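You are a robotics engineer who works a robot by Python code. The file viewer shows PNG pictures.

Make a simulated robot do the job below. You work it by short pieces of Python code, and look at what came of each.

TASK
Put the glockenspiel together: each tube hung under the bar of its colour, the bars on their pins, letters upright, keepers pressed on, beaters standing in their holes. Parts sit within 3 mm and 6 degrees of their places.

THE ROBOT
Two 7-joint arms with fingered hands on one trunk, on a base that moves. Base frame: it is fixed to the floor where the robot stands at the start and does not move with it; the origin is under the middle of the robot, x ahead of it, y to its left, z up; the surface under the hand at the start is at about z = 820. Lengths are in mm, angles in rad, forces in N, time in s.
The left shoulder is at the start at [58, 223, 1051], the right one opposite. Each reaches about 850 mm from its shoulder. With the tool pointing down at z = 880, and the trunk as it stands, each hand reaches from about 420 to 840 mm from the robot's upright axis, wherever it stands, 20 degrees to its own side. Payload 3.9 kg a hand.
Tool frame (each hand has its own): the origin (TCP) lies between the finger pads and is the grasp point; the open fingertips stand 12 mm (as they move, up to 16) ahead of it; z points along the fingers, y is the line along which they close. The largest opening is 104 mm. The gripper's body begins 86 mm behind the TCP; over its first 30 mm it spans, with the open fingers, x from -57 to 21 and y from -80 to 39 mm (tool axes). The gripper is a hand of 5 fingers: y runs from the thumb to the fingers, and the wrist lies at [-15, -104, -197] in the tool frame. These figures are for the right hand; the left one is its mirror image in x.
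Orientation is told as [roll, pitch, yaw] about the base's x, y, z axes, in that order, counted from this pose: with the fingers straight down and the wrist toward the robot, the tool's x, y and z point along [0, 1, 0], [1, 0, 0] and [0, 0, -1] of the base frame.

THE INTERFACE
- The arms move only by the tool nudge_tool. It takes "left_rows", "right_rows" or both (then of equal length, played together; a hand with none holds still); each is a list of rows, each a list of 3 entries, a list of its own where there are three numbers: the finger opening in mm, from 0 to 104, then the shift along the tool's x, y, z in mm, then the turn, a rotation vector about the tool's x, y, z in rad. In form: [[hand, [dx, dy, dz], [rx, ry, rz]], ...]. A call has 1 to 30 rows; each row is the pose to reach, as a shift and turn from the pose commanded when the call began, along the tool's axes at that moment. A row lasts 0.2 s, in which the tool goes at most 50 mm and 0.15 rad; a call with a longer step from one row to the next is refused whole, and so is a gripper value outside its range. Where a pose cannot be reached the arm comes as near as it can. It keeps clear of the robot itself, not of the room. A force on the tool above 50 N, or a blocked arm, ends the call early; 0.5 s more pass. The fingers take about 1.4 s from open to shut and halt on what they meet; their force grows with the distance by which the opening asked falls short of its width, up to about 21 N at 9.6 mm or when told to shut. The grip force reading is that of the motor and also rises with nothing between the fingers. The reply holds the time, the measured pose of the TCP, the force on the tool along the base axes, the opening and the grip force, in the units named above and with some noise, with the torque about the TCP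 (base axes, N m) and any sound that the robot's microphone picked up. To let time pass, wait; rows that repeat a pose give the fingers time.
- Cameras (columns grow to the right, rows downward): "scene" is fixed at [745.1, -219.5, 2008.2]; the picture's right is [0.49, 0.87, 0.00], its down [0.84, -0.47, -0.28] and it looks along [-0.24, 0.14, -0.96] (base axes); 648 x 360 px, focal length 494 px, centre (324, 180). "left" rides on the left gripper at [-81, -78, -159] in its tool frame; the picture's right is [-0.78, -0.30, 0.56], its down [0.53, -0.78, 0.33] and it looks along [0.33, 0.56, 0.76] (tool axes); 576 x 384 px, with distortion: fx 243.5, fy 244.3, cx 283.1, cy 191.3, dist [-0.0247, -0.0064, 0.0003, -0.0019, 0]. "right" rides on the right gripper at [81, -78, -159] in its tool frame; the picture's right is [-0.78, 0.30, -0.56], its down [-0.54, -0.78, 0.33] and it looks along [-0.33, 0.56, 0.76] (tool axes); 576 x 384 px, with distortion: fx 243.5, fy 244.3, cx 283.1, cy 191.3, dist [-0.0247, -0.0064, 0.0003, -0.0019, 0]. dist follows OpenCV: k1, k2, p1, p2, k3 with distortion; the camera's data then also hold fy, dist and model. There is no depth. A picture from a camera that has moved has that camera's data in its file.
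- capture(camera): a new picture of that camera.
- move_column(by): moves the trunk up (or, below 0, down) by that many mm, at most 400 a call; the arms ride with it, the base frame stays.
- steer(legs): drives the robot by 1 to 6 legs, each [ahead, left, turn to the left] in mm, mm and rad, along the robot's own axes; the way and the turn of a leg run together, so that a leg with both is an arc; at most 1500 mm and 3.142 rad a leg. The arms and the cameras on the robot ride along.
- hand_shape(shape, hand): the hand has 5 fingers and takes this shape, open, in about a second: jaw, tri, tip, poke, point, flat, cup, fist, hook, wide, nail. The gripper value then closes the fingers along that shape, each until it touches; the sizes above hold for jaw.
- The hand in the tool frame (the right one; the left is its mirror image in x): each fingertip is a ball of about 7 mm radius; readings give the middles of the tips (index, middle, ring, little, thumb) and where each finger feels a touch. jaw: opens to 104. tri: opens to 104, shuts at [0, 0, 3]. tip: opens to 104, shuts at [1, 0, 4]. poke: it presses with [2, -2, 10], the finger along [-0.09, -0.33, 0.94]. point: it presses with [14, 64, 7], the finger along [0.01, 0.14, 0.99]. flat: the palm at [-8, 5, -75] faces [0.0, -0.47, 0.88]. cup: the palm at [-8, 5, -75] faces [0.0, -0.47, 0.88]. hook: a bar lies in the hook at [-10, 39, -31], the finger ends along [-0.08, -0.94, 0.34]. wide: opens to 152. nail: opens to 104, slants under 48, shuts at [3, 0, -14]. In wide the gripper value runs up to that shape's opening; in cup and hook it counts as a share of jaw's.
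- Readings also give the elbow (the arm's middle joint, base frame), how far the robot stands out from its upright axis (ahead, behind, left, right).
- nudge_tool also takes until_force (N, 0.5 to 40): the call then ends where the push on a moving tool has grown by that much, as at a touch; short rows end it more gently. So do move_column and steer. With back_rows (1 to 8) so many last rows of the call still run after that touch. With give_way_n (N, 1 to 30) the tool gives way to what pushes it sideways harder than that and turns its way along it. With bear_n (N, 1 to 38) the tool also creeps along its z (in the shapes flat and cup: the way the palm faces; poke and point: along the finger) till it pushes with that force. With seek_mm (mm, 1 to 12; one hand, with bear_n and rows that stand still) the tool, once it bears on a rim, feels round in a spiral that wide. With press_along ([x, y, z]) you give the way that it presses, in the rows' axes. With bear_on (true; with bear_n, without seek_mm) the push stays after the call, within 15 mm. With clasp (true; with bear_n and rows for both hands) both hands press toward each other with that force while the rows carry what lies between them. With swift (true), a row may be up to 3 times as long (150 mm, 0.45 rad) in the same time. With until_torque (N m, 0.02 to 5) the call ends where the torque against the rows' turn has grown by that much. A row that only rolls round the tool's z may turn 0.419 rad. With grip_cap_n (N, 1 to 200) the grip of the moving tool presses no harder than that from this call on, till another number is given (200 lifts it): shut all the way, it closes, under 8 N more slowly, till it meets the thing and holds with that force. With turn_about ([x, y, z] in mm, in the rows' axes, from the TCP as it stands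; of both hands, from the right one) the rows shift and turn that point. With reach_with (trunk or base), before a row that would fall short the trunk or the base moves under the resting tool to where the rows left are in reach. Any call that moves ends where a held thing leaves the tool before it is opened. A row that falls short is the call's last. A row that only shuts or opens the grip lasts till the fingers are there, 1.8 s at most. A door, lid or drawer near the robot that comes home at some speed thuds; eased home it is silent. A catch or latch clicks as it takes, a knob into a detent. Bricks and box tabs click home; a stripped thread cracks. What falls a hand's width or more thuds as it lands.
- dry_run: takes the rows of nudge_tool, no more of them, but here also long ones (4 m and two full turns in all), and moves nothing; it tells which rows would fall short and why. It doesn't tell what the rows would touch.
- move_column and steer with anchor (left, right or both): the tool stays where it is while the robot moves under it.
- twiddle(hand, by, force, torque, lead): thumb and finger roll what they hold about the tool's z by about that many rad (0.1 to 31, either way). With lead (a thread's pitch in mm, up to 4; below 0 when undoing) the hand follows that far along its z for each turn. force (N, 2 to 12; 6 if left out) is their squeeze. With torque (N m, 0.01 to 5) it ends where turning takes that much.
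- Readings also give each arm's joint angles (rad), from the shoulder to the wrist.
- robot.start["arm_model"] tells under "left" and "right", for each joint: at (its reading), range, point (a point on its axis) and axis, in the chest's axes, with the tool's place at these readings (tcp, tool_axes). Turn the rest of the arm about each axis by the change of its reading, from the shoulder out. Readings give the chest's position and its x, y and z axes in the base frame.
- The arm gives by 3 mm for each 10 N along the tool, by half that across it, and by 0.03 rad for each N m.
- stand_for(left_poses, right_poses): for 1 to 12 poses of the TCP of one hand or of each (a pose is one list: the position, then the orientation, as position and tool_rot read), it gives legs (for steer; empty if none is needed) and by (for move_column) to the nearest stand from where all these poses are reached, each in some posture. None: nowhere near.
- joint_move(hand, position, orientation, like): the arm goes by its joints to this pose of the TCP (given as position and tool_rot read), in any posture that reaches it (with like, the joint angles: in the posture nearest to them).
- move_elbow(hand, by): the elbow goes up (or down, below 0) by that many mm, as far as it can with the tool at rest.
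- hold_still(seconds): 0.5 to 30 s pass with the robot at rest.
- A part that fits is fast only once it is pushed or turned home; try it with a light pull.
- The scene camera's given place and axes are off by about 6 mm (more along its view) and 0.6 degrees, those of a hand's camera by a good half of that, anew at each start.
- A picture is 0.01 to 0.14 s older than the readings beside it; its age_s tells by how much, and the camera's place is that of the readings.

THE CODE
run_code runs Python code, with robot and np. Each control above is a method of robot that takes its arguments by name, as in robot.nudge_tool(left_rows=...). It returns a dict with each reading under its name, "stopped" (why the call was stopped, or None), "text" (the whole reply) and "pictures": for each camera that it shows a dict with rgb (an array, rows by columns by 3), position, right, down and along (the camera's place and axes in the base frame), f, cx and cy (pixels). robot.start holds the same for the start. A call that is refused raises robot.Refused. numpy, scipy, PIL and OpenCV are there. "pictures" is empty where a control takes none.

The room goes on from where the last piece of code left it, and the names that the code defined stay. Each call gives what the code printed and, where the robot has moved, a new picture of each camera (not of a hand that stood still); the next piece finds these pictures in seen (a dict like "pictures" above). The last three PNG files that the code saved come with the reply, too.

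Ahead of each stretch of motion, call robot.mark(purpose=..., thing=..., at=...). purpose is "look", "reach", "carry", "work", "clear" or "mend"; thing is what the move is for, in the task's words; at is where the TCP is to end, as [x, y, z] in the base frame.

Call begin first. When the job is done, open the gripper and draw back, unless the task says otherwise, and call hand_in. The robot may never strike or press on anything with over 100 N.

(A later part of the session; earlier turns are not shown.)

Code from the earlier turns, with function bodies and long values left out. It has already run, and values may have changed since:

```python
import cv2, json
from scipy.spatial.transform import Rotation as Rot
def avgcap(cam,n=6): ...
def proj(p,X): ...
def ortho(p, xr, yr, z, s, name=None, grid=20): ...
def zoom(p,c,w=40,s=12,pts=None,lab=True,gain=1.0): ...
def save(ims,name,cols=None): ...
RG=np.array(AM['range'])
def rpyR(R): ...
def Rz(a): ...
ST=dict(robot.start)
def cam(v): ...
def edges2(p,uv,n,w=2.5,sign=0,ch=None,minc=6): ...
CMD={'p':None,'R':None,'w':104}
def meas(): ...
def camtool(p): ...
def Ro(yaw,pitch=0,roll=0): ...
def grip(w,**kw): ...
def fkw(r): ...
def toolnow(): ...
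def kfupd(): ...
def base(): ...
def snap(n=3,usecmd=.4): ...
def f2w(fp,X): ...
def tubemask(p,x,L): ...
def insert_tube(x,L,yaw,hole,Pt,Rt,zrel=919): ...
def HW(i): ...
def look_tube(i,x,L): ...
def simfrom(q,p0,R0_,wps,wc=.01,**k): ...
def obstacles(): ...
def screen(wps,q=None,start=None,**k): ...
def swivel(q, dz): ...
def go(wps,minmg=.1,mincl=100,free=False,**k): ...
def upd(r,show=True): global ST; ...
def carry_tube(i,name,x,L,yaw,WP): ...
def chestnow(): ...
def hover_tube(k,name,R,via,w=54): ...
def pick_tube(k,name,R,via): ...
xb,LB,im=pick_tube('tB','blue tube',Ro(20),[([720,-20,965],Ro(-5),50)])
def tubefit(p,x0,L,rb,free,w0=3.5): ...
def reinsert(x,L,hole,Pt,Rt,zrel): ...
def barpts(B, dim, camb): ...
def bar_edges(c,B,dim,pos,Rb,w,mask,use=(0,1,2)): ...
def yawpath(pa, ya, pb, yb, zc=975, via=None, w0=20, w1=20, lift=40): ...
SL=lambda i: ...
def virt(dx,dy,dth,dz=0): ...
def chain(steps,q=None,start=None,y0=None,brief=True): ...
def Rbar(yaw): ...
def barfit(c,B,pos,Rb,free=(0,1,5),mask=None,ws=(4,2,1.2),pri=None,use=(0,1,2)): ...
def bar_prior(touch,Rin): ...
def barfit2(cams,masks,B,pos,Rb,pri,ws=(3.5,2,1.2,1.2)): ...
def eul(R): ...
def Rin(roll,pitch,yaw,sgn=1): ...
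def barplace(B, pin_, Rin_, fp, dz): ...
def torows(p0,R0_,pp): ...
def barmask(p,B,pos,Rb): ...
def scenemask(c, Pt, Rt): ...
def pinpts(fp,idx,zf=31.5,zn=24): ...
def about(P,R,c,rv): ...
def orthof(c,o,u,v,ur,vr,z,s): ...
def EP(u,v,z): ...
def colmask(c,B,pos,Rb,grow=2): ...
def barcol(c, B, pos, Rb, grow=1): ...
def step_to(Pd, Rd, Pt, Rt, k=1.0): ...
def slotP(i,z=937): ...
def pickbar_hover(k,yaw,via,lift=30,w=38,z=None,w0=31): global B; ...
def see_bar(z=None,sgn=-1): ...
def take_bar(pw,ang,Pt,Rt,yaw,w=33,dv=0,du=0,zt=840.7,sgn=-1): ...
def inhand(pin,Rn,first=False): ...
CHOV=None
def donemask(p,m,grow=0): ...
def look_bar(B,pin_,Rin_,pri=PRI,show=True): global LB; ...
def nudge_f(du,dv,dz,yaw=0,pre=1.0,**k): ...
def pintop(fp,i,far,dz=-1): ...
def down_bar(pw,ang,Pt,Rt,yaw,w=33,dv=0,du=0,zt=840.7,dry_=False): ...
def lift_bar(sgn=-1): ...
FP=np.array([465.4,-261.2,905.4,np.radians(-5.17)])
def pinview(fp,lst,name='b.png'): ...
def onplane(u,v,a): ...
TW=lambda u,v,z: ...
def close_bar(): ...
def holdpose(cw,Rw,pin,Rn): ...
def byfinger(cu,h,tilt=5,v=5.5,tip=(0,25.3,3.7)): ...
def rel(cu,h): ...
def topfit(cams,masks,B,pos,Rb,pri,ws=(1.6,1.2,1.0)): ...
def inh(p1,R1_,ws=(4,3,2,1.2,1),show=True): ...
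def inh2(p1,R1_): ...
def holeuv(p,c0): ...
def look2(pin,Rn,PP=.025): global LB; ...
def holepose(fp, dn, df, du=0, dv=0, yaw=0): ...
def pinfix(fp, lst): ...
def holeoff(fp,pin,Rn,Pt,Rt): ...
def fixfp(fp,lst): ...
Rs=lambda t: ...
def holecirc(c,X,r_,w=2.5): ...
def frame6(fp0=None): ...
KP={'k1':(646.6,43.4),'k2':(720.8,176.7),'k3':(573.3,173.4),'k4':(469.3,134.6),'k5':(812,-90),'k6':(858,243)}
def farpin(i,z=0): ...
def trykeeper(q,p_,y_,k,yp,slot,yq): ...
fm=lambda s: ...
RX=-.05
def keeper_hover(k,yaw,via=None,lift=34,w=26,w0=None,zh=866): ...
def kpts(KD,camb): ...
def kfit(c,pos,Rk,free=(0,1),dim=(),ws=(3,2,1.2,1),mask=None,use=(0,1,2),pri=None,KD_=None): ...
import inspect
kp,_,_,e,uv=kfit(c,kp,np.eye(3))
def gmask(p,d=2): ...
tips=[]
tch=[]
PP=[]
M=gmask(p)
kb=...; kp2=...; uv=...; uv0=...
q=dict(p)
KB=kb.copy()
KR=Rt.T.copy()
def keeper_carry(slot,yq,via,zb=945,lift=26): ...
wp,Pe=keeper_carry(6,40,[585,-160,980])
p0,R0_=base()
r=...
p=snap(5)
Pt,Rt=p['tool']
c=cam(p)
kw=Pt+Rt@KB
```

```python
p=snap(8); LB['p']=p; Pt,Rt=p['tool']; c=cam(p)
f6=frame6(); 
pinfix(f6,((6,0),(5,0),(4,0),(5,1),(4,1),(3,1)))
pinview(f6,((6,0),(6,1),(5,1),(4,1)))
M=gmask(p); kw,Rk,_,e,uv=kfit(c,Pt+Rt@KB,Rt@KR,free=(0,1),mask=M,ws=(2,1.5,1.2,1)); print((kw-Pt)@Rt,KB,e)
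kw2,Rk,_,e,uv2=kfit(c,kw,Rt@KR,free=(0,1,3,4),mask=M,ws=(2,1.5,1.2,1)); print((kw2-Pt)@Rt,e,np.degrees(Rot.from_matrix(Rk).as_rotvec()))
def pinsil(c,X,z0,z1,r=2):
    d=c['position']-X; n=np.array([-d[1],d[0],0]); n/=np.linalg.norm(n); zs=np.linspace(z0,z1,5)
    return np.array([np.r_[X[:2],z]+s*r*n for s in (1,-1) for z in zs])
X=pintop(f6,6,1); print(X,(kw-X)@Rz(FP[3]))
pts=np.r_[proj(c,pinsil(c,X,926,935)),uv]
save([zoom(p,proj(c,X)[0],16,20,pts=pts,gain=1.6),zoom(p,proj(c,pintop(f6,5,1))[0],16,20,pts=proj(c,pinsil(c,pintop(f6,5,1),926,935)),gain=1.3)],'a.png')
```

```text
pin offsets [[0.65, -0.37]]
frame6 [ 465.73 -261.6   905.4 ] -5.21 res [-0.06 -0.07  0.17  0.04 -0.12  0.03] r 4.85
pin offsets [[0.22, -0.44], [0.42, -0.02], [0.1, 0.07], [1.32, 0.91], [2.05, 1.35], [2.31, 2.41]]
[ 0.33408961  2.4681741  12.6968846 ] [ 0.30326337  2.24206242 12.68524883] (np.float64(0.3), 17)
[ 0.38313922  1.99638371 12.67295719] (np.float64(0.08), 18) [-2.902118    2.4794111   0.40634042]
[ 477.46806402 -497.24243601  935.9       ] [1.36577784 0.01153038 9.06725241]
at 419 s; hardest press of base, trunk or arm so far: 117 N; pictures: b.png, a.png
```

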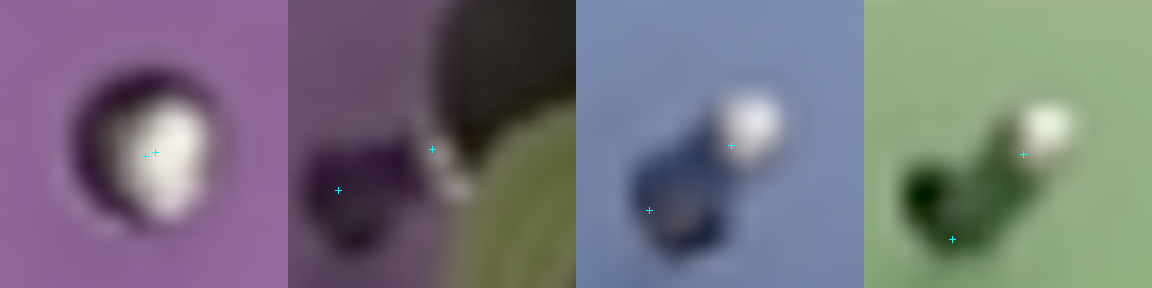

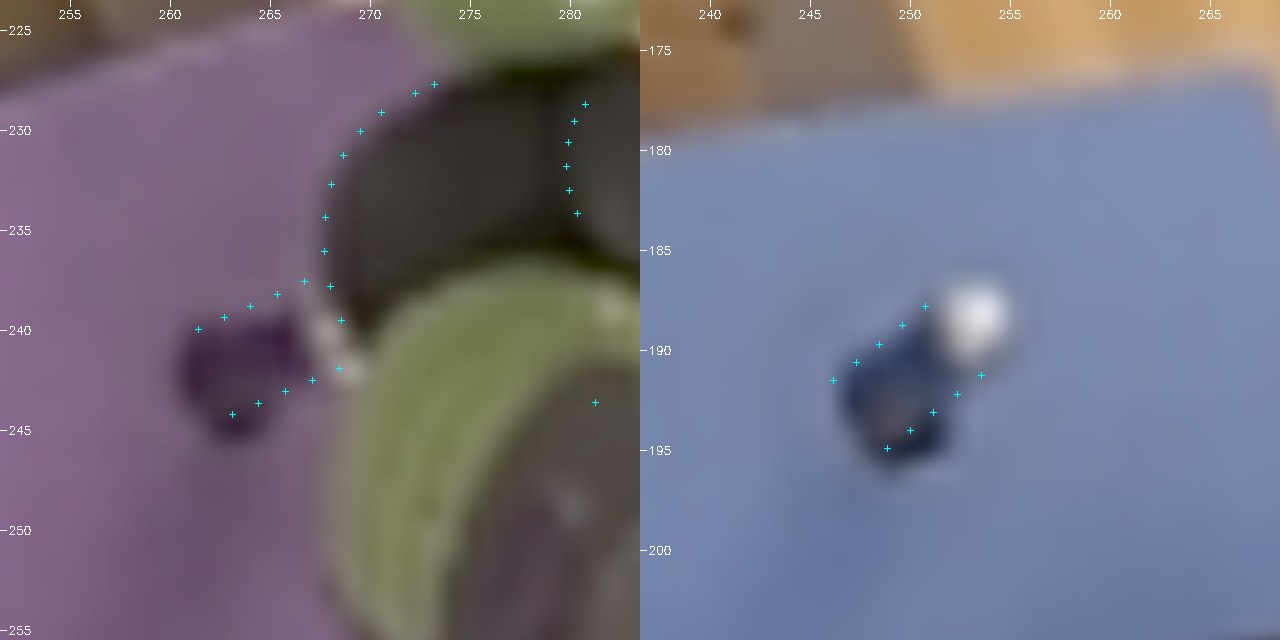

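```python
KB=np.array([.35,2.25,12.7]); OFF=np.array([.1,-.35])
def kerr(slot,fp,off=(0,0),n=5):
    p=snap(n); LB['p']=p; Pt,Rt=p['tool']; f=fp() if callable(fp) else fp
    d=((Pt+Rt@KB)-pintop(f,slot,1,1.5))@Rz(f[3])-np.r_[off,0]; print('keeper base - pin top',d.round(2)); return d,f
r=nudge_f(-1.3,-.35,-4.3,pre=4.3)
d,f6=kerr(6,frame6,OFF); p=LB['p']; c=cam(p); pinfix(f6,((6,0),(5,0),(4,0)))
X=pintop(f6,6,1); M=gmask(p); Pt,Rt=p['tool']; kw,Rk,_,e,uv=kfit(c,Pt+Rt@KB,Rt@KR,free=(0,1),mask=M,ws=(2,1.5,1.2,1)); print((kw-Pt)@Rt)
save([zoom(p,proj(c,X)[0],16,20,pts=np.r_[proj(c,pinsil(c,X,926,935)),uv],gain=1.6)],'a.png')
```

```text
t 419.9 stop None | p [477.5, -498.7, 954.2] o [-0.3 -2.8 40.3] F [-0.2, 0.4, 0.5] w 11.2 7.1 | q [ 1.54  1.76 -1.24  1.52  2.06 -1.23 -0.78] el [99.1, -551.9, 1096.5]
pin offsets [[1.08, -1.14]]
frame6 [ 465.9  -262.06  905.4 ] -5.16 res [ 0.08 -0.28  0.05 -0.05 -0.13  0.33] r 4.82
keeper base - pin top [-0.81  0.48  2.91]
pin offsets [[0.51, -0.36], [0.46, -0.32], [0.67, -0.52]]
[ 0.41748019  2.50428661 12.71318727]
at 420 s; hardest press of base, trunk or arm so far: 117 N; pictures: scene, a.png
```

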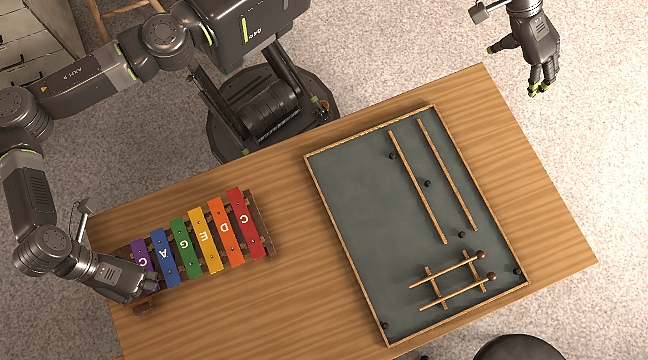

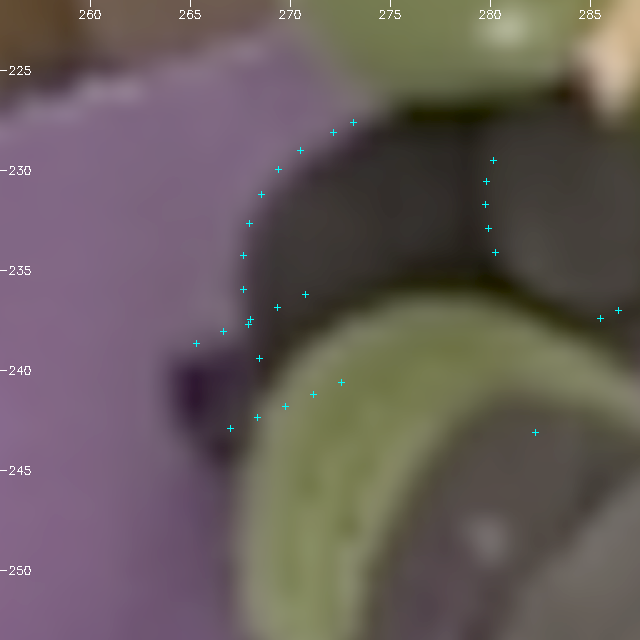

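```python
r=nudge_f(.65,-.5,-15,pre=2,until_force=3.0); print(r['text'][-900:])
d,_=kerr(6,f6,OFF); p=LB['p']; c=cam(p); Pt,Rt=p['tool']
X=pintop(f6,6,1); M=gmask(p); kw,Rk,_,e,uv=kfit(c,Pt+Rt@KB,Rt@KR,free=(0,1),mask=M,ws=(2,1.5,1.2,1)); print((kw-Pt)@Rt)
save([zoom(p,proj(c,X)[0],24,14,pts=np.r_[uv],gain=1.6)],'a.png')
```

```text
t 422.1 stop None | p [477.3, -500.1, 941.0] o [-0.3 -2.8 40.3] F [-0.2, 0.4, -0.2] w 10.7 7.2 | q [ 1.52  1.76 -1.27  1.52  2.08 -1.19 -0.81] el [98.4, -550.2, 1094.4]
 1091.4]
right_position: [477.3, -500.1, 941.0]
right_tool_rot: [-0.006, -0.048, 0.704]
right_force: [-0.2, 0.4, -0.2]
right_moment: [0.02, -0.01, -0.02]
right_grip_width: 10.7
right_grip_force: 7.2
right_shape: tri
right_fingertips: [[8.6, 12.7, 3.8], [-9.0, 9.6, 3.0], [-25.2, -3.8, -66.3], [-37.3, -4.8, -70.6], [1.8, -8.9, 1.9]]
right_touch: [[5.9, 7.7, 2.4], [-5.3, 6.8, 3.9], -, -, [2.2, -4.3, 1.5]]
right_joint angles: [1.52, 1.761, -1.269, 1.52, 2.079, -1.189, -0.81]
right_elbow: [98.4, -550.2, 1094.4]
right joints allow a turn about the tool's z of: [2.269, -1.222]
trunk travel left (down, up): [-202.0, 190.0]
robot x, y, heading: [-8.7, -16.8, 0.193]
stands out: [651.0, 414.0, 457.0, 696.0]
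chest position: [-3.8, -14.7, 1085.6]
chest axes: [[0.973, 0.192, -0.1285], [-0.1934, 0.9811, 0.0014], [0.1264, 0.0235, 0.9917]]
hardest press of base, trunk or arm so far: 117 N
stops so far: 2
keeper base - pin top [  0.33  -0.12 -10.9 ]
[ 0.63119608  2.26207644 12.7014871 ]
at 422 s; hardest press of base, trunk or arm so far: 117 N; pictures: scene, right, a.png
```

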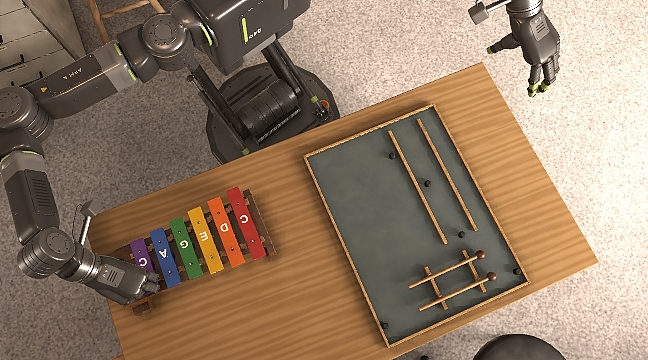

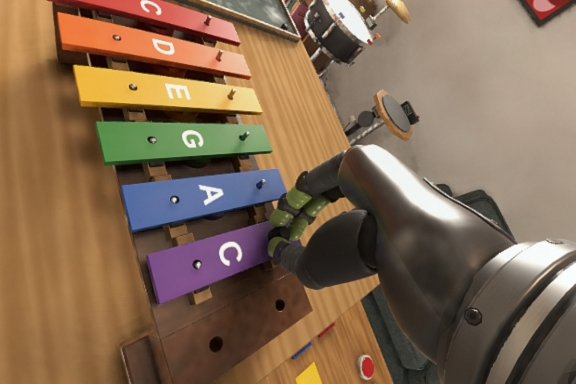

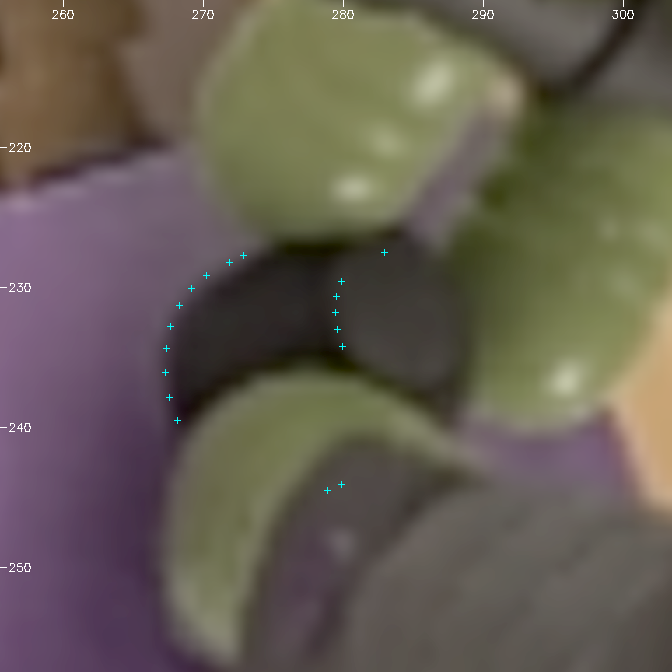

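```python
robot.mark(purpose='work',thing='keeper',at=(base()[0]-[0,0,3]).round().tolist())
p0,R0_=base(); r=go([(p0+[0,0,-4.5],R0_,0)],vmax=1.5,until_force=7.0,grip_cap_n=12); print(r['right_touch'],r['right_fingertips'])
d,_=kerr(6,f6,OFF); p=LB['p']; c=cam(p); Pt,Rt=p['tool']
X=pintop(f6,6,1); M=gmask(p); kw,Rk,_,e,uv=kfit(c,Pt+Rt@KB,Rt@KR,free=(0,1),mask=M,ws=(2,1.5,1.2,1)); print((kw-Pt)@Rt)
save([zoom(p,proj(c,X)[0],24,14,pts=np.r_[uv],gain=1.6)],'a.png')
```

```text
t 423.3 stop None | p [475.5, -499.7, 939.5] o [-0.6 -3.1 40.3] F [1.6, -1.0, 5.3] w 10.2 12.3 | q [ 1.52  1.77 -1.28  1.52  2.09 -1.18 -0.82] el [97.3, -550.3, 1095.5]
    heard : snap
[[5.1, 7.6, 2.6], [-6.3, 7.0, 5.8], None, None, [0.8, -3.9, 2.3]] [[8.1, 12.3, 3.7], [-9.0, 9.6, 3.0], [-25.2, -3.8, -66.3], [-37.3, -4.8, -70.6], [-0.2, -8.4, 1.9]]
keeper base - pin top [ -0.7   -0.24 -11.86]
[-0.49904879  2.83919879 12.72744248]
at 423 s; hardest press of base, trunk or arm so far: 117 N; pictures: scene, a.png
```

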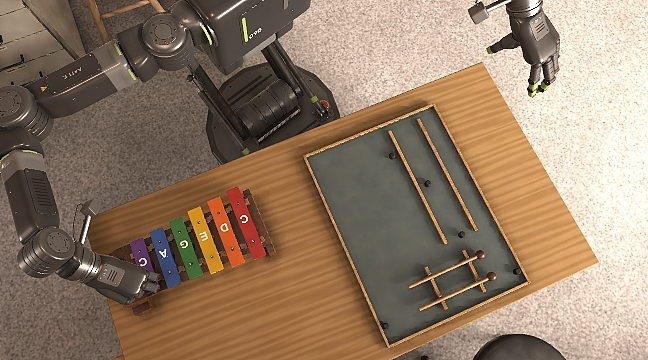

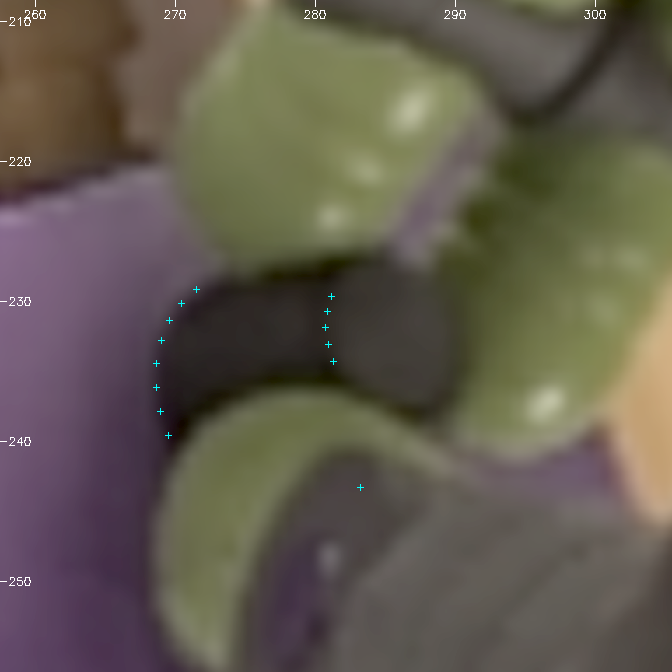

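```python
def krelease():
    p0,R0_=base(); robot.mark(purpose='clear',thing='keeper',at=(p0+[0,0,40]).round().tolist())
    p1=p0+[0,0,2.5]; r=upd(robot.nudge_tool(right_rows=torows(p0,R0_,[(p0+[0,0,1.5],R0_,16),(p1,R0_,22)]),grip_cap_n=7)); CMD['p'],CMD['R'],CMD['w']=p1,R0_,22; print(r['right_touch'] if 'right_touch' in r else None); return r
print(base()[0])
wp=keeper_hover('k3',30,via=[560,-150,985],w=22,w0=22); print(fm(screen(wp)),[w[0].round() for w in wp])
s=avgcap('scene',6); im=ortho(cam(s),(400,900),(80,280),838,2.2); save(im,'b.png')
```

```text
[ 475.69207718 -500.1148645   934.49996021]
129/129/0.54(j2) [array([ 476., -500.,  968.]), array([ 518., -325.,  982.]), array([ 560., -150.,  985.]), array([567.,  12., 966.]), array([573., 173., 890.]), array([573., 173., 866.])]
at 423 s; hardest press of base, trunk or arm so far: 117 N; pictures: b.png
```

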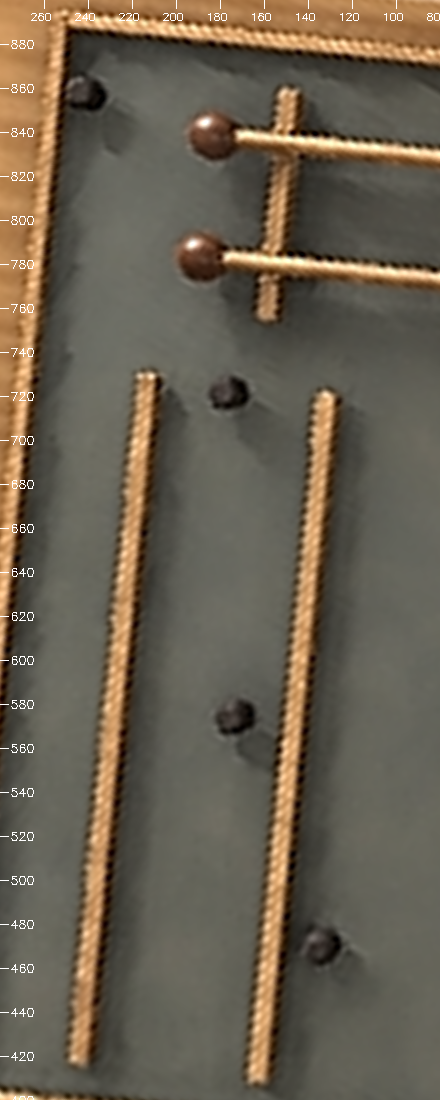

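```python
def krelease():
    p0,R0_=base(); robot.mark(purpose='clear',thing='keeper',at=(p0+[0,0,40]).round().tolist())
    p1=p0+[0,0,4.5]; r=upd(robot.nudge_tool(right_rows=torows(p0,R0_,[(p0+[0,0,2.5],R0_,16),(p1,R0_,22)]),grip_cap_n=7)); CMD['p'],CMD['R'],CMD['w']=p1,R0_,22; print(r.get('right_touch')); return r
r=krelease()
assert r['right_grip_width']>17
wp=keeper_hover('k3',28,via=[560,-150,985],w=22,w0=22,zh=862,lift=30); print(fm(screen(wp)))
robot.mark(purpose='reach',thing='keeper',at=[573,173,842])
r=go(wp,vmax=42)
p=snap(4); Pt,Rt=p['tool']; c=cam(p)
kp,_,_,e,uv=kfit(c,np.r_[KP['k3'],830],np.eye(3),ws=(4,3,2,1.2,1),mask=gmask(p)); print(kp,e)
s=avgcap('scene',4)
save([zoom(p,proj(c,kp)[0],40,8,pts=uv,gain=1.5),zoom(s,proj(cam(s),farpin(5,930))[0],40,8)],'a.png')
```

```text
t 424.2 stop None | p [476.5, -500.4, 940.8] o [-0.3 -2.7 40.3] F [0.0, 0.3, 0.5] w 16.5 0.1 | q [ 1.52  1.76 -1.27  1.52  2.08 -1.19 -0.81] el [99.1, -552.7, 1095.0]
None
Traceback (most recent call last):
  File "code203", line 5, in <module>
    assert r['right_grip_width']>17
           ^^^^^^^^^^^^^^^^^^^^^^^^
AssertionError
at 424 s; hardest press of base, trunk or arm so far: 117 N; pictures: scene, right
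```

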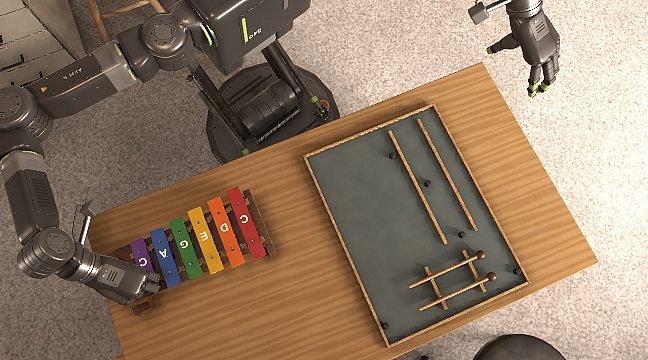

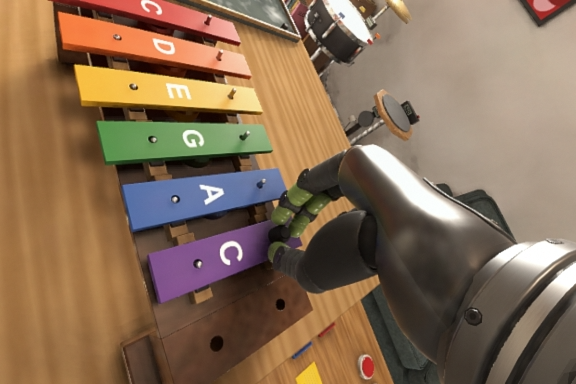

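```python
wp=keeper_hover('k3',28,via=[560,-150,985],w=22,w0=22,zh=862,lift=30); wp=[(base()[0]+[0,0,12],base()[1],22)]+wp; print(fm(screen(wp)))
robot.mark(purpose='reach',thing='keeper',at=[573,173,842])
r=go(wp,vmax=42)
p=snap(4); Pt,Rt=p['tool']; c=cam(p)
kp,_,_,e,uv=kfit(c,np.r_[KP['k3'],830],np.eye(3),ws=(4,3,2,1.2,1),mask=gmask(p)); print(kp,e)
s=avgcap('scene',4)
save([zoom(p,proj(c,kp)[0],40,8,pts=uv,gain=1.5),zoom(s,proj(cam(s),farpin(5,930))[0],40,8)],'a.png')
```

```text
128/128/0.53(j2)
t 429.4 stop None | p [574.2, 172.1, 861.6] o [ 0.2 -2.5 28.2] F [-0.4, 0.3, 0.2] w 20.8 0.0 | q [ 1.55  0.14 -1.43  1.34  0.85 -1.22  0.96] el [399.8, -188.1, 1034.7]
[572.29560583 174.64119368 830.        ] (np.float64(0.07), 37)
at 429 s; hardest press of base, trunk or arm so far: 117 N; pictures: scene, right, a.png
```

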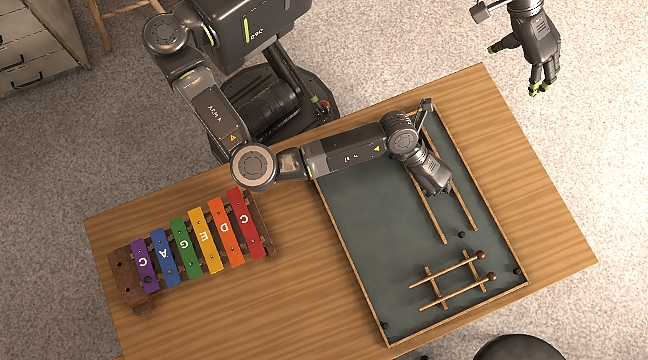

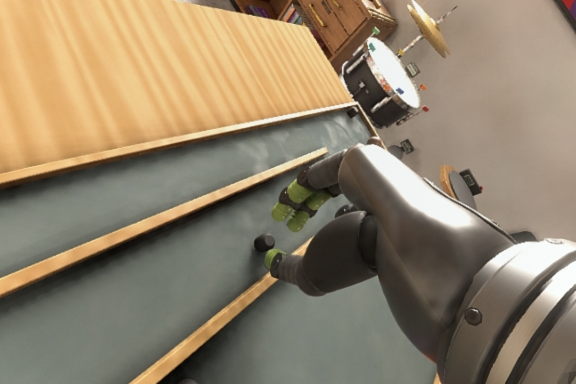

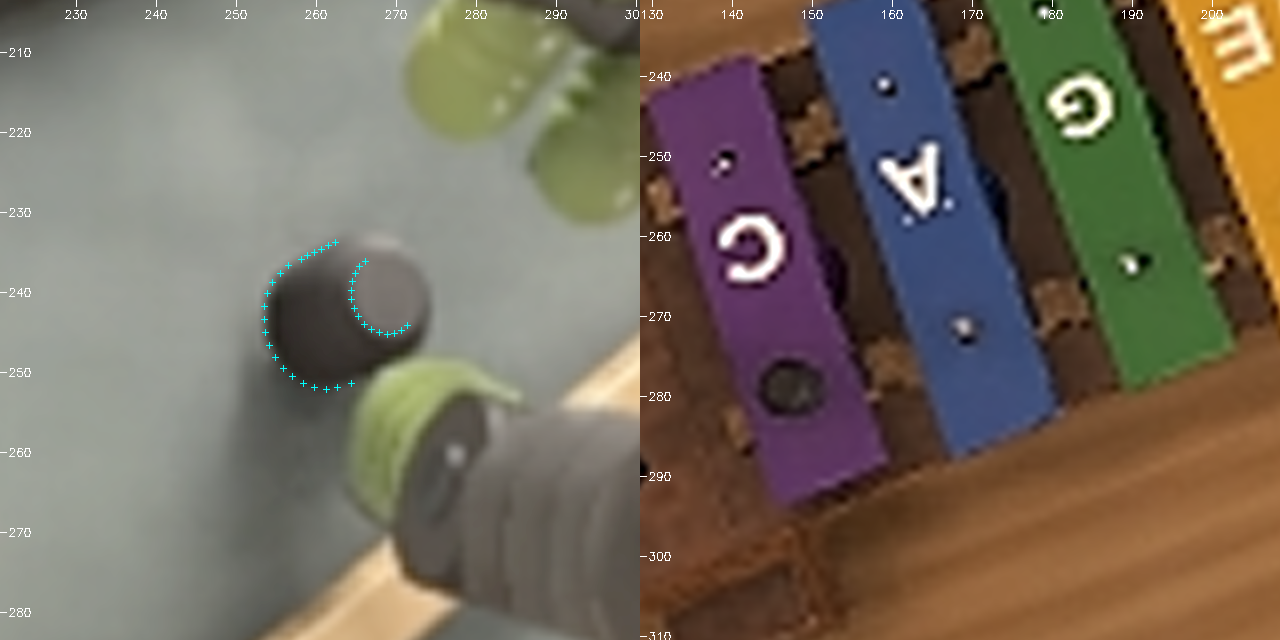

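```python
def kdown(kp,Pt,Rt,yaw,off=(0.3,1.8,11.9),w=20,R=None):
    Rd=Rbar(yaw) if R is None else R; Pd=kp-Rd@np.array(off); Pc,Rc=step_to(Pd,Rd,Pt,Rt)
    robot.mark(purpose='reach',thing='keeper',at=Pc.round().tolist())
    h=base()[0][2]-Pc[2]
    r=go([(Pc+[0,0,h*.65],Rc,w),(Pc+[0,0,3],Rc,w),(Pc+[0,0,.8],Rc,w),(Pc,Rc,w)],vmax=7,rad=2)
    p=snap(3); Pt,Rt=p['tool']; c=cam(p)
    k2,_,_,e,uv=kfit(c,kp,np.eye(3),mask=gmask(p)); rel=(k2-Pt)@Rt; print('keeper in tool',rel.round(2),e,r.get('right_touch'),k2)
    return rel,k2,p
def kgrip(k2):
    global KB,KR
    r=grip(0,grip_cap_n=7); print(r.get('right_touch'))
    p=snap(5); Pt,Rt=p['tool']; c=cam(p); M=gmask(p)
    k3,_,_,e,uv=kfit(c,np.r_[(Pt+Rt@[.3,2.3,12])[:2],830],np.eye(3),mask=M,ws=(2,1.5,1.2,1)); KB=(k3-Pt)@Rt; KR=Rt.T.copy(); print('KB',KB.round(2),e)
    k4,Rk,_,e,_=kfit(c,k3,np.eye(3),free=(0,1,3,4),mask=M,ws=(1.5,1.2,1)); print('  tilt',np.degrees(Rot.from_matrix(Rk).as_rotvec()).round(1),((k4-Pt)@Rt).round(2),e)
    save(zoom(p,proj(c,k3)[0],25,12,pts=uv,gain=1.5),'a.png'); return r
rel,k2,p=kdown(kp,Pt,Rt,28)
if abs(rel[0]-.3)<1.8 and abs(rel[1]-1.8)<2 and 10.5<rel[2]<13: r=kgrip(k2)
```

```text
t 430.8 stop None | p [571.7, 173.4, 842.6] o [-0.1 -3.2 28.2] F [0.6, -0.2, 0.5] w 18.9 0.2 | q [ 1.52  0.14 -1.44  1.35  0.8  -1.2   0.98] el [397.8, -190.0, 1021.8]
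keeper in tool [ 0.76  1.14 12.56] (np.float64(0.14), 37) None [572.12801449 174.76297913 830.        ]
t 432.1 stop None | p [571.6, 173.5, 842.5] o [-0.1 -3.2 28.2] F [-0.1, 0.5, -0.5] w 6.4 7.1 | q [ 1.52  0.14 -1.44  1.35  0.8  -1.2   0.98] el [397.4, -191.3, 1023.6]
   tips [[8.9, 10.5, 3.9], [-9.0, 9.2, 4.0], [-25.4, -6.4, -59.2], [-35.8, -8.7, -66.5], [-0.5, -11.6, 3.5]]
[[5.6, 6.6, 4.2], [-4.3, 5.8, 3.9], None, None, [1.5, -5.1, 3.1]]
KB [ 0.89  1.42 12.61] (np.float64(0.35), 14)
  tilt [-1.8  5.9  0. ] [ 1.17  0.24 12.54] (np.float64(0.07), 13)
at 432 s; hardest press of base, trunk or arm so far: 117 N; pictures: scene, right, a.png
```

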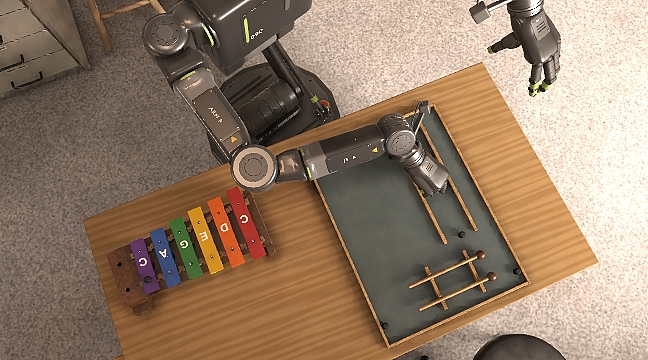

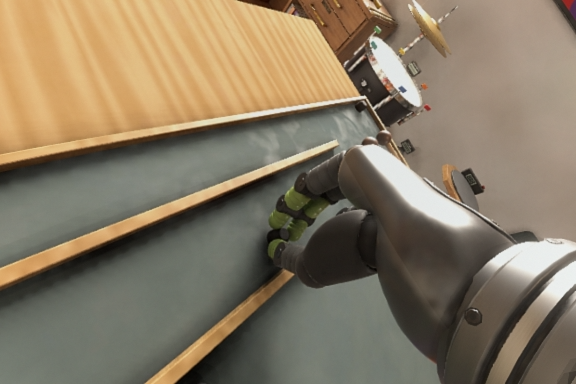

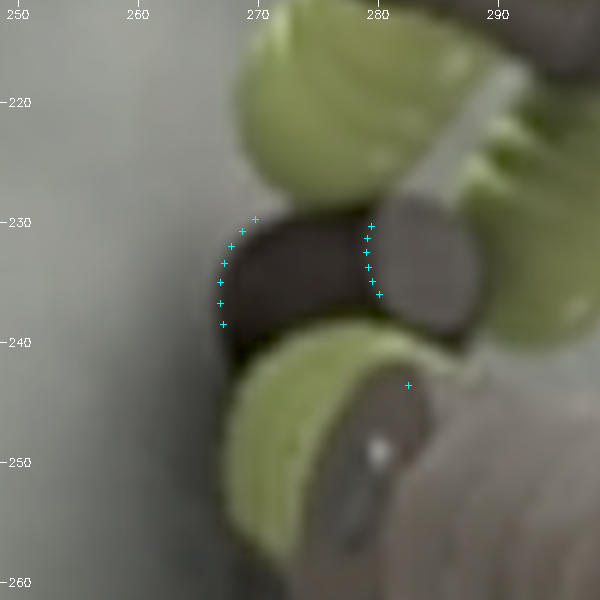

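```python
KB=np.array([.9,.9,12.6]); FP=np.array([465.7,-261.7,905.4,np.radians(-5.19)])
def kcarry(slot,yq,via,zb=944):
    wp,Pe=keeper_carry(slot,yq,via,zb=zb); p0,R0_=base(); wp=[(p0+[0,0,10],R0_,0)]+wp; print(fm(screen(wp)))
    robot.mark(purpose='carry',thing='keeper',at=Pe.round().tolist())
    r=go(wp,vmax=36); print(r.get('right_touch')); return r
def kmeasure(slot,show=True):
    global f6
    p=snap(6); LB['p']=p; Pt,Rt=p['tool']; c=cam(p)
    lst=[(i,0) for i in range(max(1,slot-2),min(6,slot+1)+1)]
    f6=FP.copy(); o=pinfix(FP,lst); o=pinfix(fixfp(FP,lst),lst)+o.mean(0)
    f6[:3]+=Rz(FP[3])@np.r_[np.median(o,0)-[.4,0],0]
    M=gmask(p); kw,Rk,_,e,uv=kfit(c,Pt+Rt@KB,Rt@KR,free=(0,1),mask=M,ws=(2,1.5,1.2,1),use=(0,)); print('in hand',((kw-Pt)@Rt).round(2),e)
    X=pintop(f6,slot,1,1.5); d=((Pt+Rt@KB)-X)@Rz(f6[3]); print('frame',f6[:2].round(2),'keeper base - pin top',d.round(2))
    ims=[zoom(p,proj(c,X)[0],16,20,pts=np.r_[proj(c,pinsil(c,X,926,935)),uv],gain=1.6)]
    if slot>1: X2=pintop(f6,slot-1,1,1.3); ims.append(zoom(p,proj(c,X2)[0],16,20,pts=np.r_[proj(c,pinsil(c,X2,926,935)),proj(c,X2)],gain=1.3))
    save(ims,'a.png'); return d
r=kcarry(5,36,[545,-120,982]); d=kmeasure(5)
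```

```text
120/120/0.54(j4)
t 437.6 stop None | p [479.8, -452.9, 956.1] o [-0.1 -2.6 35.6] F [0.6, 0.5, -0.2] w 5.9 7.1 | q [ 1.53  1.76 -1.22  1.7   1.96 -1.14 -0.53] el [99.0, -549.4, 1094.9]
[[6.3, 5.9, 4.6], [-5.2, 6.2, 4.3], None, None, [1.2, -4.3, 2.9]]
pin offsets [[0.52, -0.25], [0.12, -0.53], [0.38, -0.52], [-0.0, -0.7]]
pin offsets [[0.52, -0.25], [0.12, -0.53], [0.38, -0.52], [-0.0, -0.7]]
pin offsets [[0.27, 0.26], [-0.14, -0.03], [0.12, -0.02], [-0.26, -0.2]]
in hand [1.140e+00 1.000e-02 1.255e+01] (np.float64(0.17), 8)
frame [ 465.5  -262.21] keeper base - pin top [-4.19 -0.67  5.46]
at 438 s; hardest press of base, trunk or arm so far: 117 N; pictures: scene, right, a.png
```

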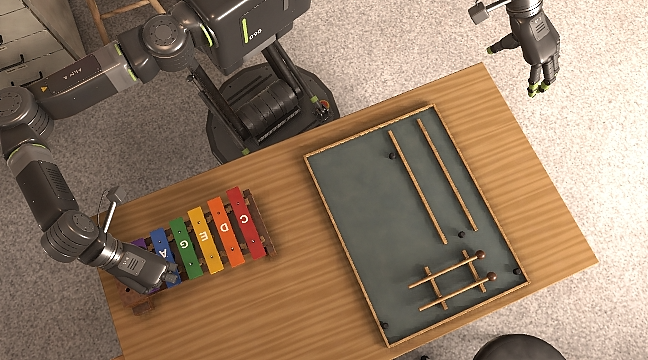

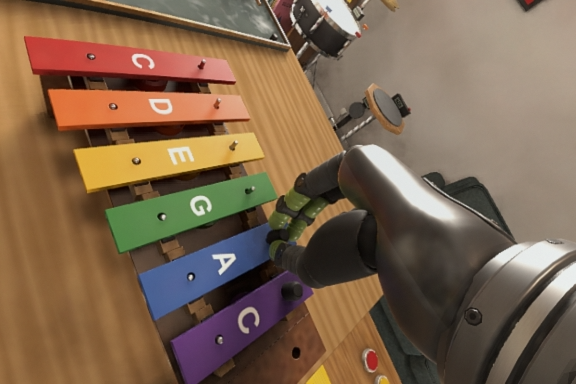

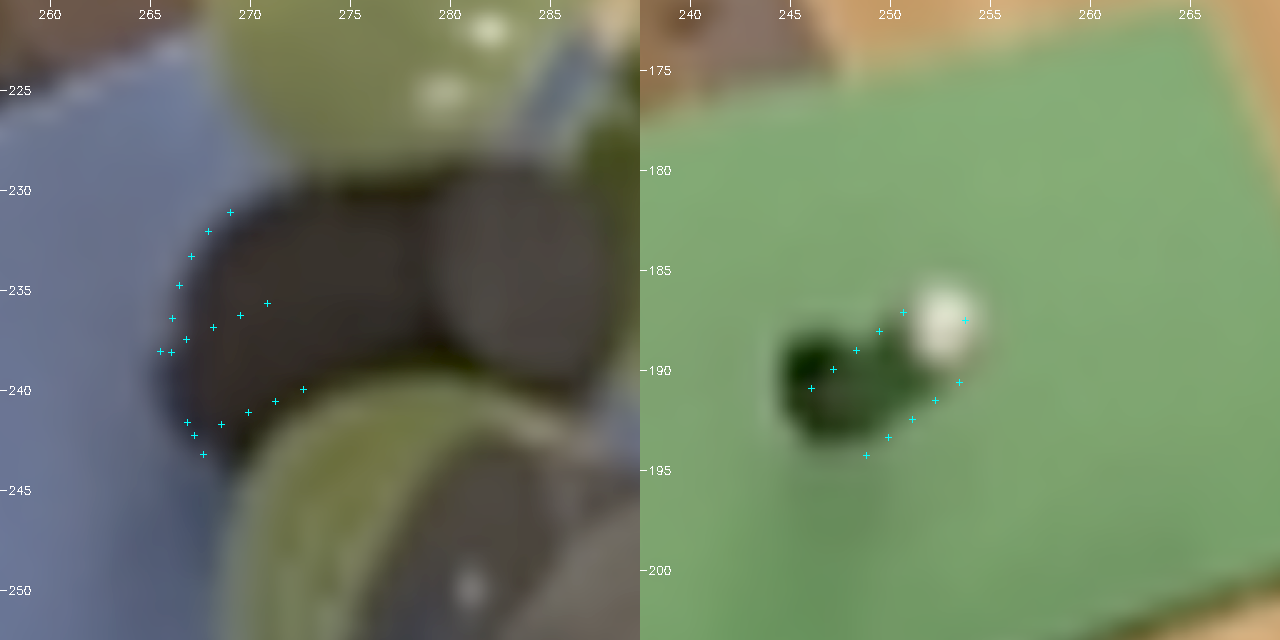

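```python
KB=np.array([1.0,.5,12.6])
r=nudge_f(4.3,1.2,-1.5,pre=1.5); d=kmeasure(5)
```

```text
t 438.6 stop None | p [487.5, -450.3, 955.7] o [-0.1 -2.7 35.7] F [-1.5, 0.4, -0.1] w 6.2 7.2 | q [ 1.53  1.74 -1.21  1.68  1.95 -1.14 -0.52] el [102.9, -549.3, 1089.6]
pin offsets [[1.26, -0.19], [0.91, -0.33], [1.18, -0.45], [1.33, -0.32]]
pin offsets [[1.26, -0.19], [0.91, -0.33], [1.18, -0.45], [1.33, -0.32]]
pin offsets [[0.09, 0.13], [-0.26, -0.01], [0.16, -0.1], [0.21, -0.01]]
in hand [ 1.12  0.32 12.59] (np.float64(0.06), 8)
frame [ 466.56 -262.11] keeper base - pin top [1.65 2.15 4.7 ]
at 439 s; hardest press of base, trunk or arm so far: 117 N; pictures: scene, right, a.png
```

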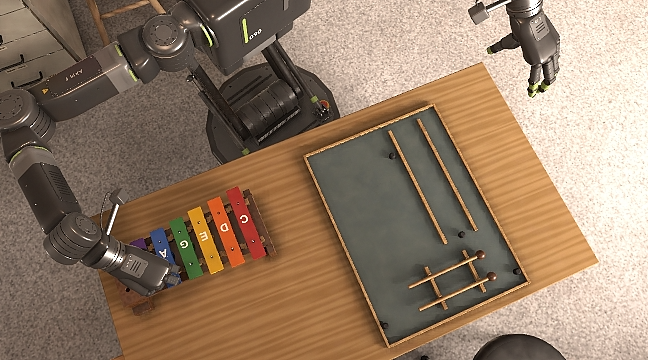

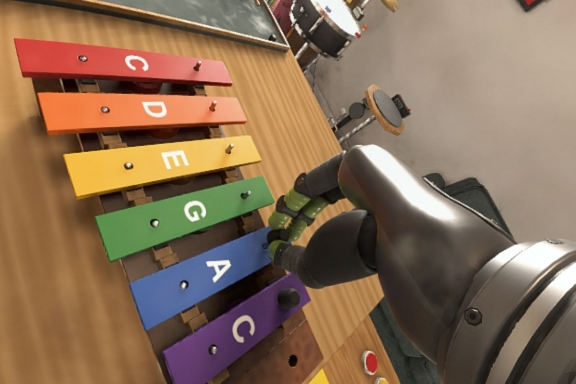

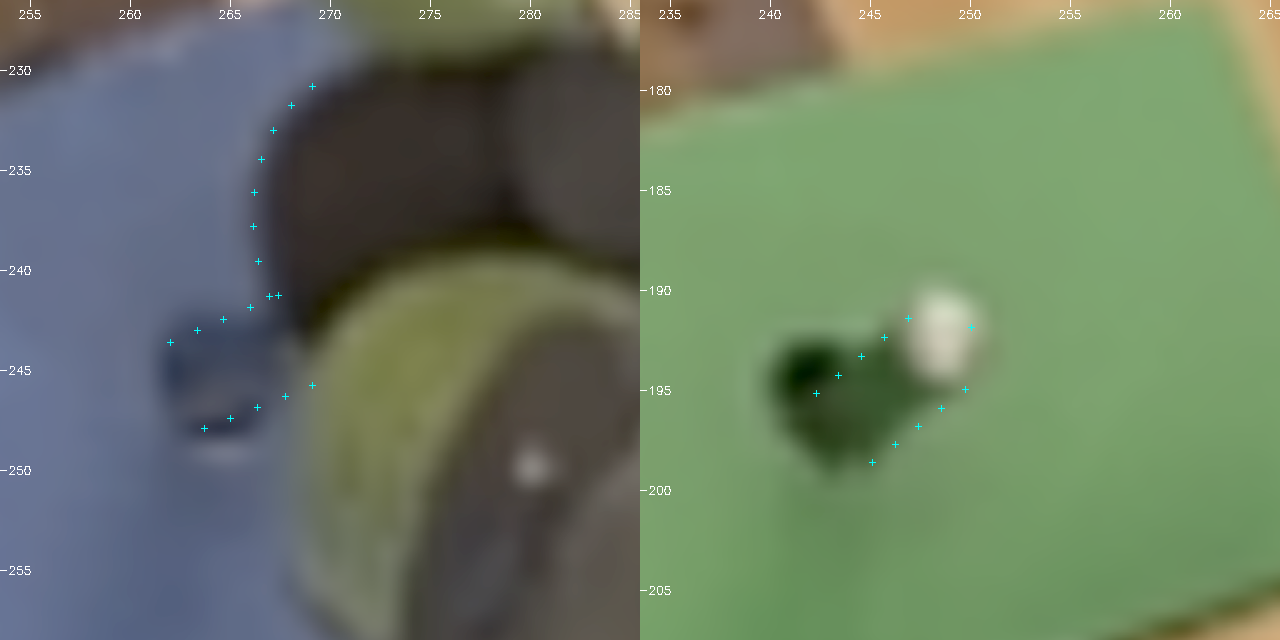

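```python
def kinsert(d,slot):
    r=nudge_f(-d[0]*.8,-d[1]*.8,-(d[2]+11.5),pre=min(2,d[2]-.5),until_force=3.0); print(r.get('heard'),r.get('right_touch'))
    P,R=toolnow(); dd=((P+R@KB)-pintop(f6,slot,1,1.5))@Rz(f6[3]); print('now',dd.round(2)); return r,dd
def kpress(depth=5):
    p0,R0_=base(); robot.mark(purpose='work',thing='keeper',at=(p0-[0,0,depth]).round().tolist())
    r=go([(p0+[0,0,-depth],R0_,0)],vmax=1.7,until_force=8.0,grip_cap_n=12); print(r.get('heard'),r.get('right_touch')); return r
r=nudge_f(-1.6,-1.9,-1.5,pre=1.5); d=kmeasure(5)
if np.hypot(d[0],d[1])<1.1:
    r,dd=kinsert(d,5)
    if dd[2]<-8 and not r.get('heard'): r=kpress()
```

```text
t 439.7 stop None | p [484.9, -452.1, 953.8] o [-0.1 -2.7 35.7] F [0.1, -0.3, -0.7] w 6.2 7.3 | q [ 1.53  1.75 -1.22  1.68  1.96 -1.13 -0.53] el [100.2, -548.9, 1091.3]
pin offsets [[0.52, -0.54], [0.39, -0.61], [0.52, -0.5], [0.7, -0.58]]
pin offsets [[0.52, -0.54], [0.39, -0.61], [0.52, -0.5], [0.7, -0.58]]
pin offsets [[-0.02, 0.02], [-0.14, -0.16], [-0.01, 0.06], [0.17, -0.02]]
in hand [ 1.06  0.5  12.6 ] (np.float64(0.08), 8)
frame [ 465.77 -262.27] keeper base - pin top [0.46 0.12 2.92]
t 441.6 stop None | p [485.6, -451.9, 940.5] o [-0.1 -2.7 35.7] F [-0.4, 0.0, 1.0] w 6.2 7.3 | q [ 1.51  1.76 -1.25  1.69  1.96 -1.09 -0.55] el [99.5, -550.7, 1095.5]
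None [[6.3, 6.2, 2.9], [-5.3, 4.8, 3.7], None, None, [1.0, -5.5, 3.2]]
now [  0.74   0.97 -10.11]
t 442.9 stop None | p [484.8, -452.4, 940.2] o [-0.2 -3.  35.6] F [-1.6, 0.3, 7.5] w 4.7 12.4 | q [ 1.51  1.76 -1.25  1.69  1.97 -1.08 -0.55] el [98.9, -551.9, 1092.7]
    heard : snap
snap [[5.6, 5.3, 3.7], [-6.1, 5.3, 5.0], None, None, [0.9, -5.0, 2.1]]
at 443 s; hardest press of base, trunk or arm so far: 117 N; pictures: scene, right, a.png
```

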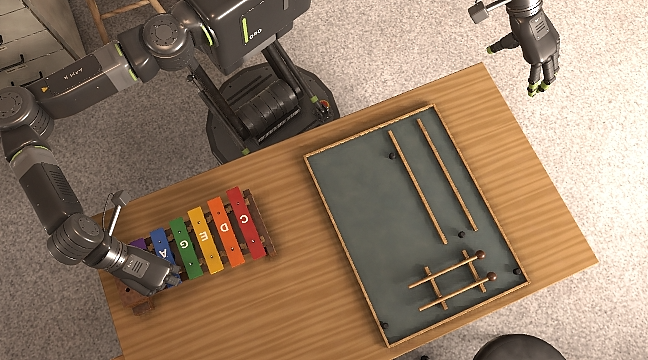

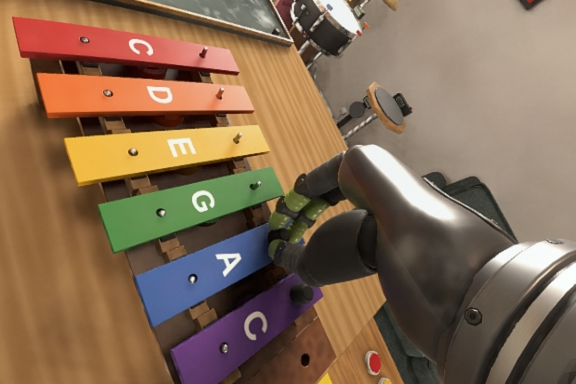

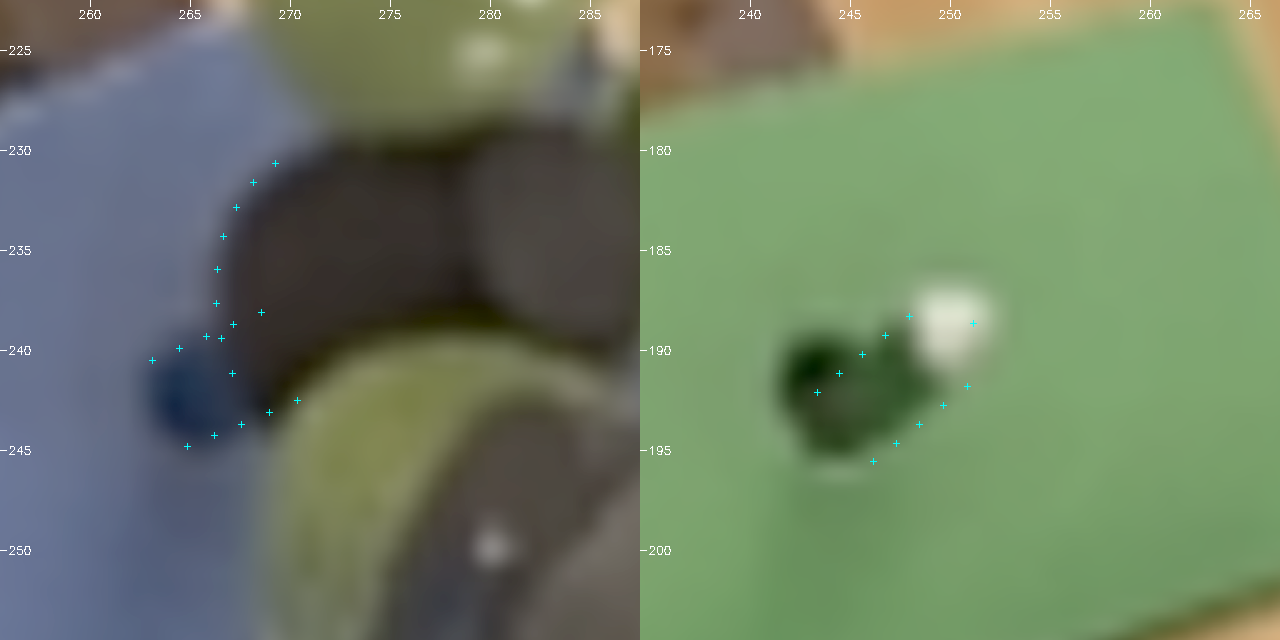

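```python
KP['k4']=(468.8,135.3)
for y in (-25,-20,-15):
    wp=keeper_hover('k4',y,via=[520,-150,985],w=19,w0=20,zh=862,lift=30); print(y,fm(screen(wp)))
c=cam(s); im=ortho(c,(430,510),(100,180),840,8); save(im,'b.png')
```

```text
-25 147/147/0.00(j6)
-20 145/145/0.04(j6)
-15 144/144/0.09(j6)
at 443 s; hardest press of base, trunk or arm so far: 117 N; pictures: b.png
```

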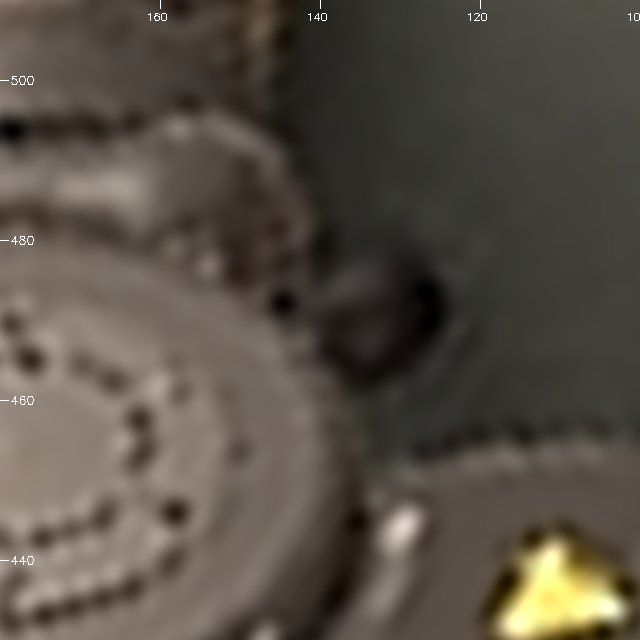

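```python
s=avgcap('scene',16); c=cam(s); S_K=s
def g(im,k=1.6): return np.clip(255*(im/255.)**(1/k),0,255).astype(np.uint8)
ims=[g(ortho(c,(780,850),(-125,-55),840,8,grid=10)),g(ortho(c,(825,895),(205,275),840,8,grid=10)),g(ortho(c,(435,505),(105,175),840,8,grid=10)),g(ortho(c,(690,760),(140,210),840,8,grid=10))]
save(ims,'a.png',2)
print(RG, CHOV)
```

```text
[[-1.15192  2.96706]
 [-0.40143  2.56563]
 [-2.56563  2.56563]
 [ 0.03491  2.51327]
 [-2.86234  2.86234]
 [-2.00713  2.00713]
 [-3.00197  3.00197]] None
at 443 s; hardest press of base, trunk or arm so far: 117 N; pictures: a.png
```

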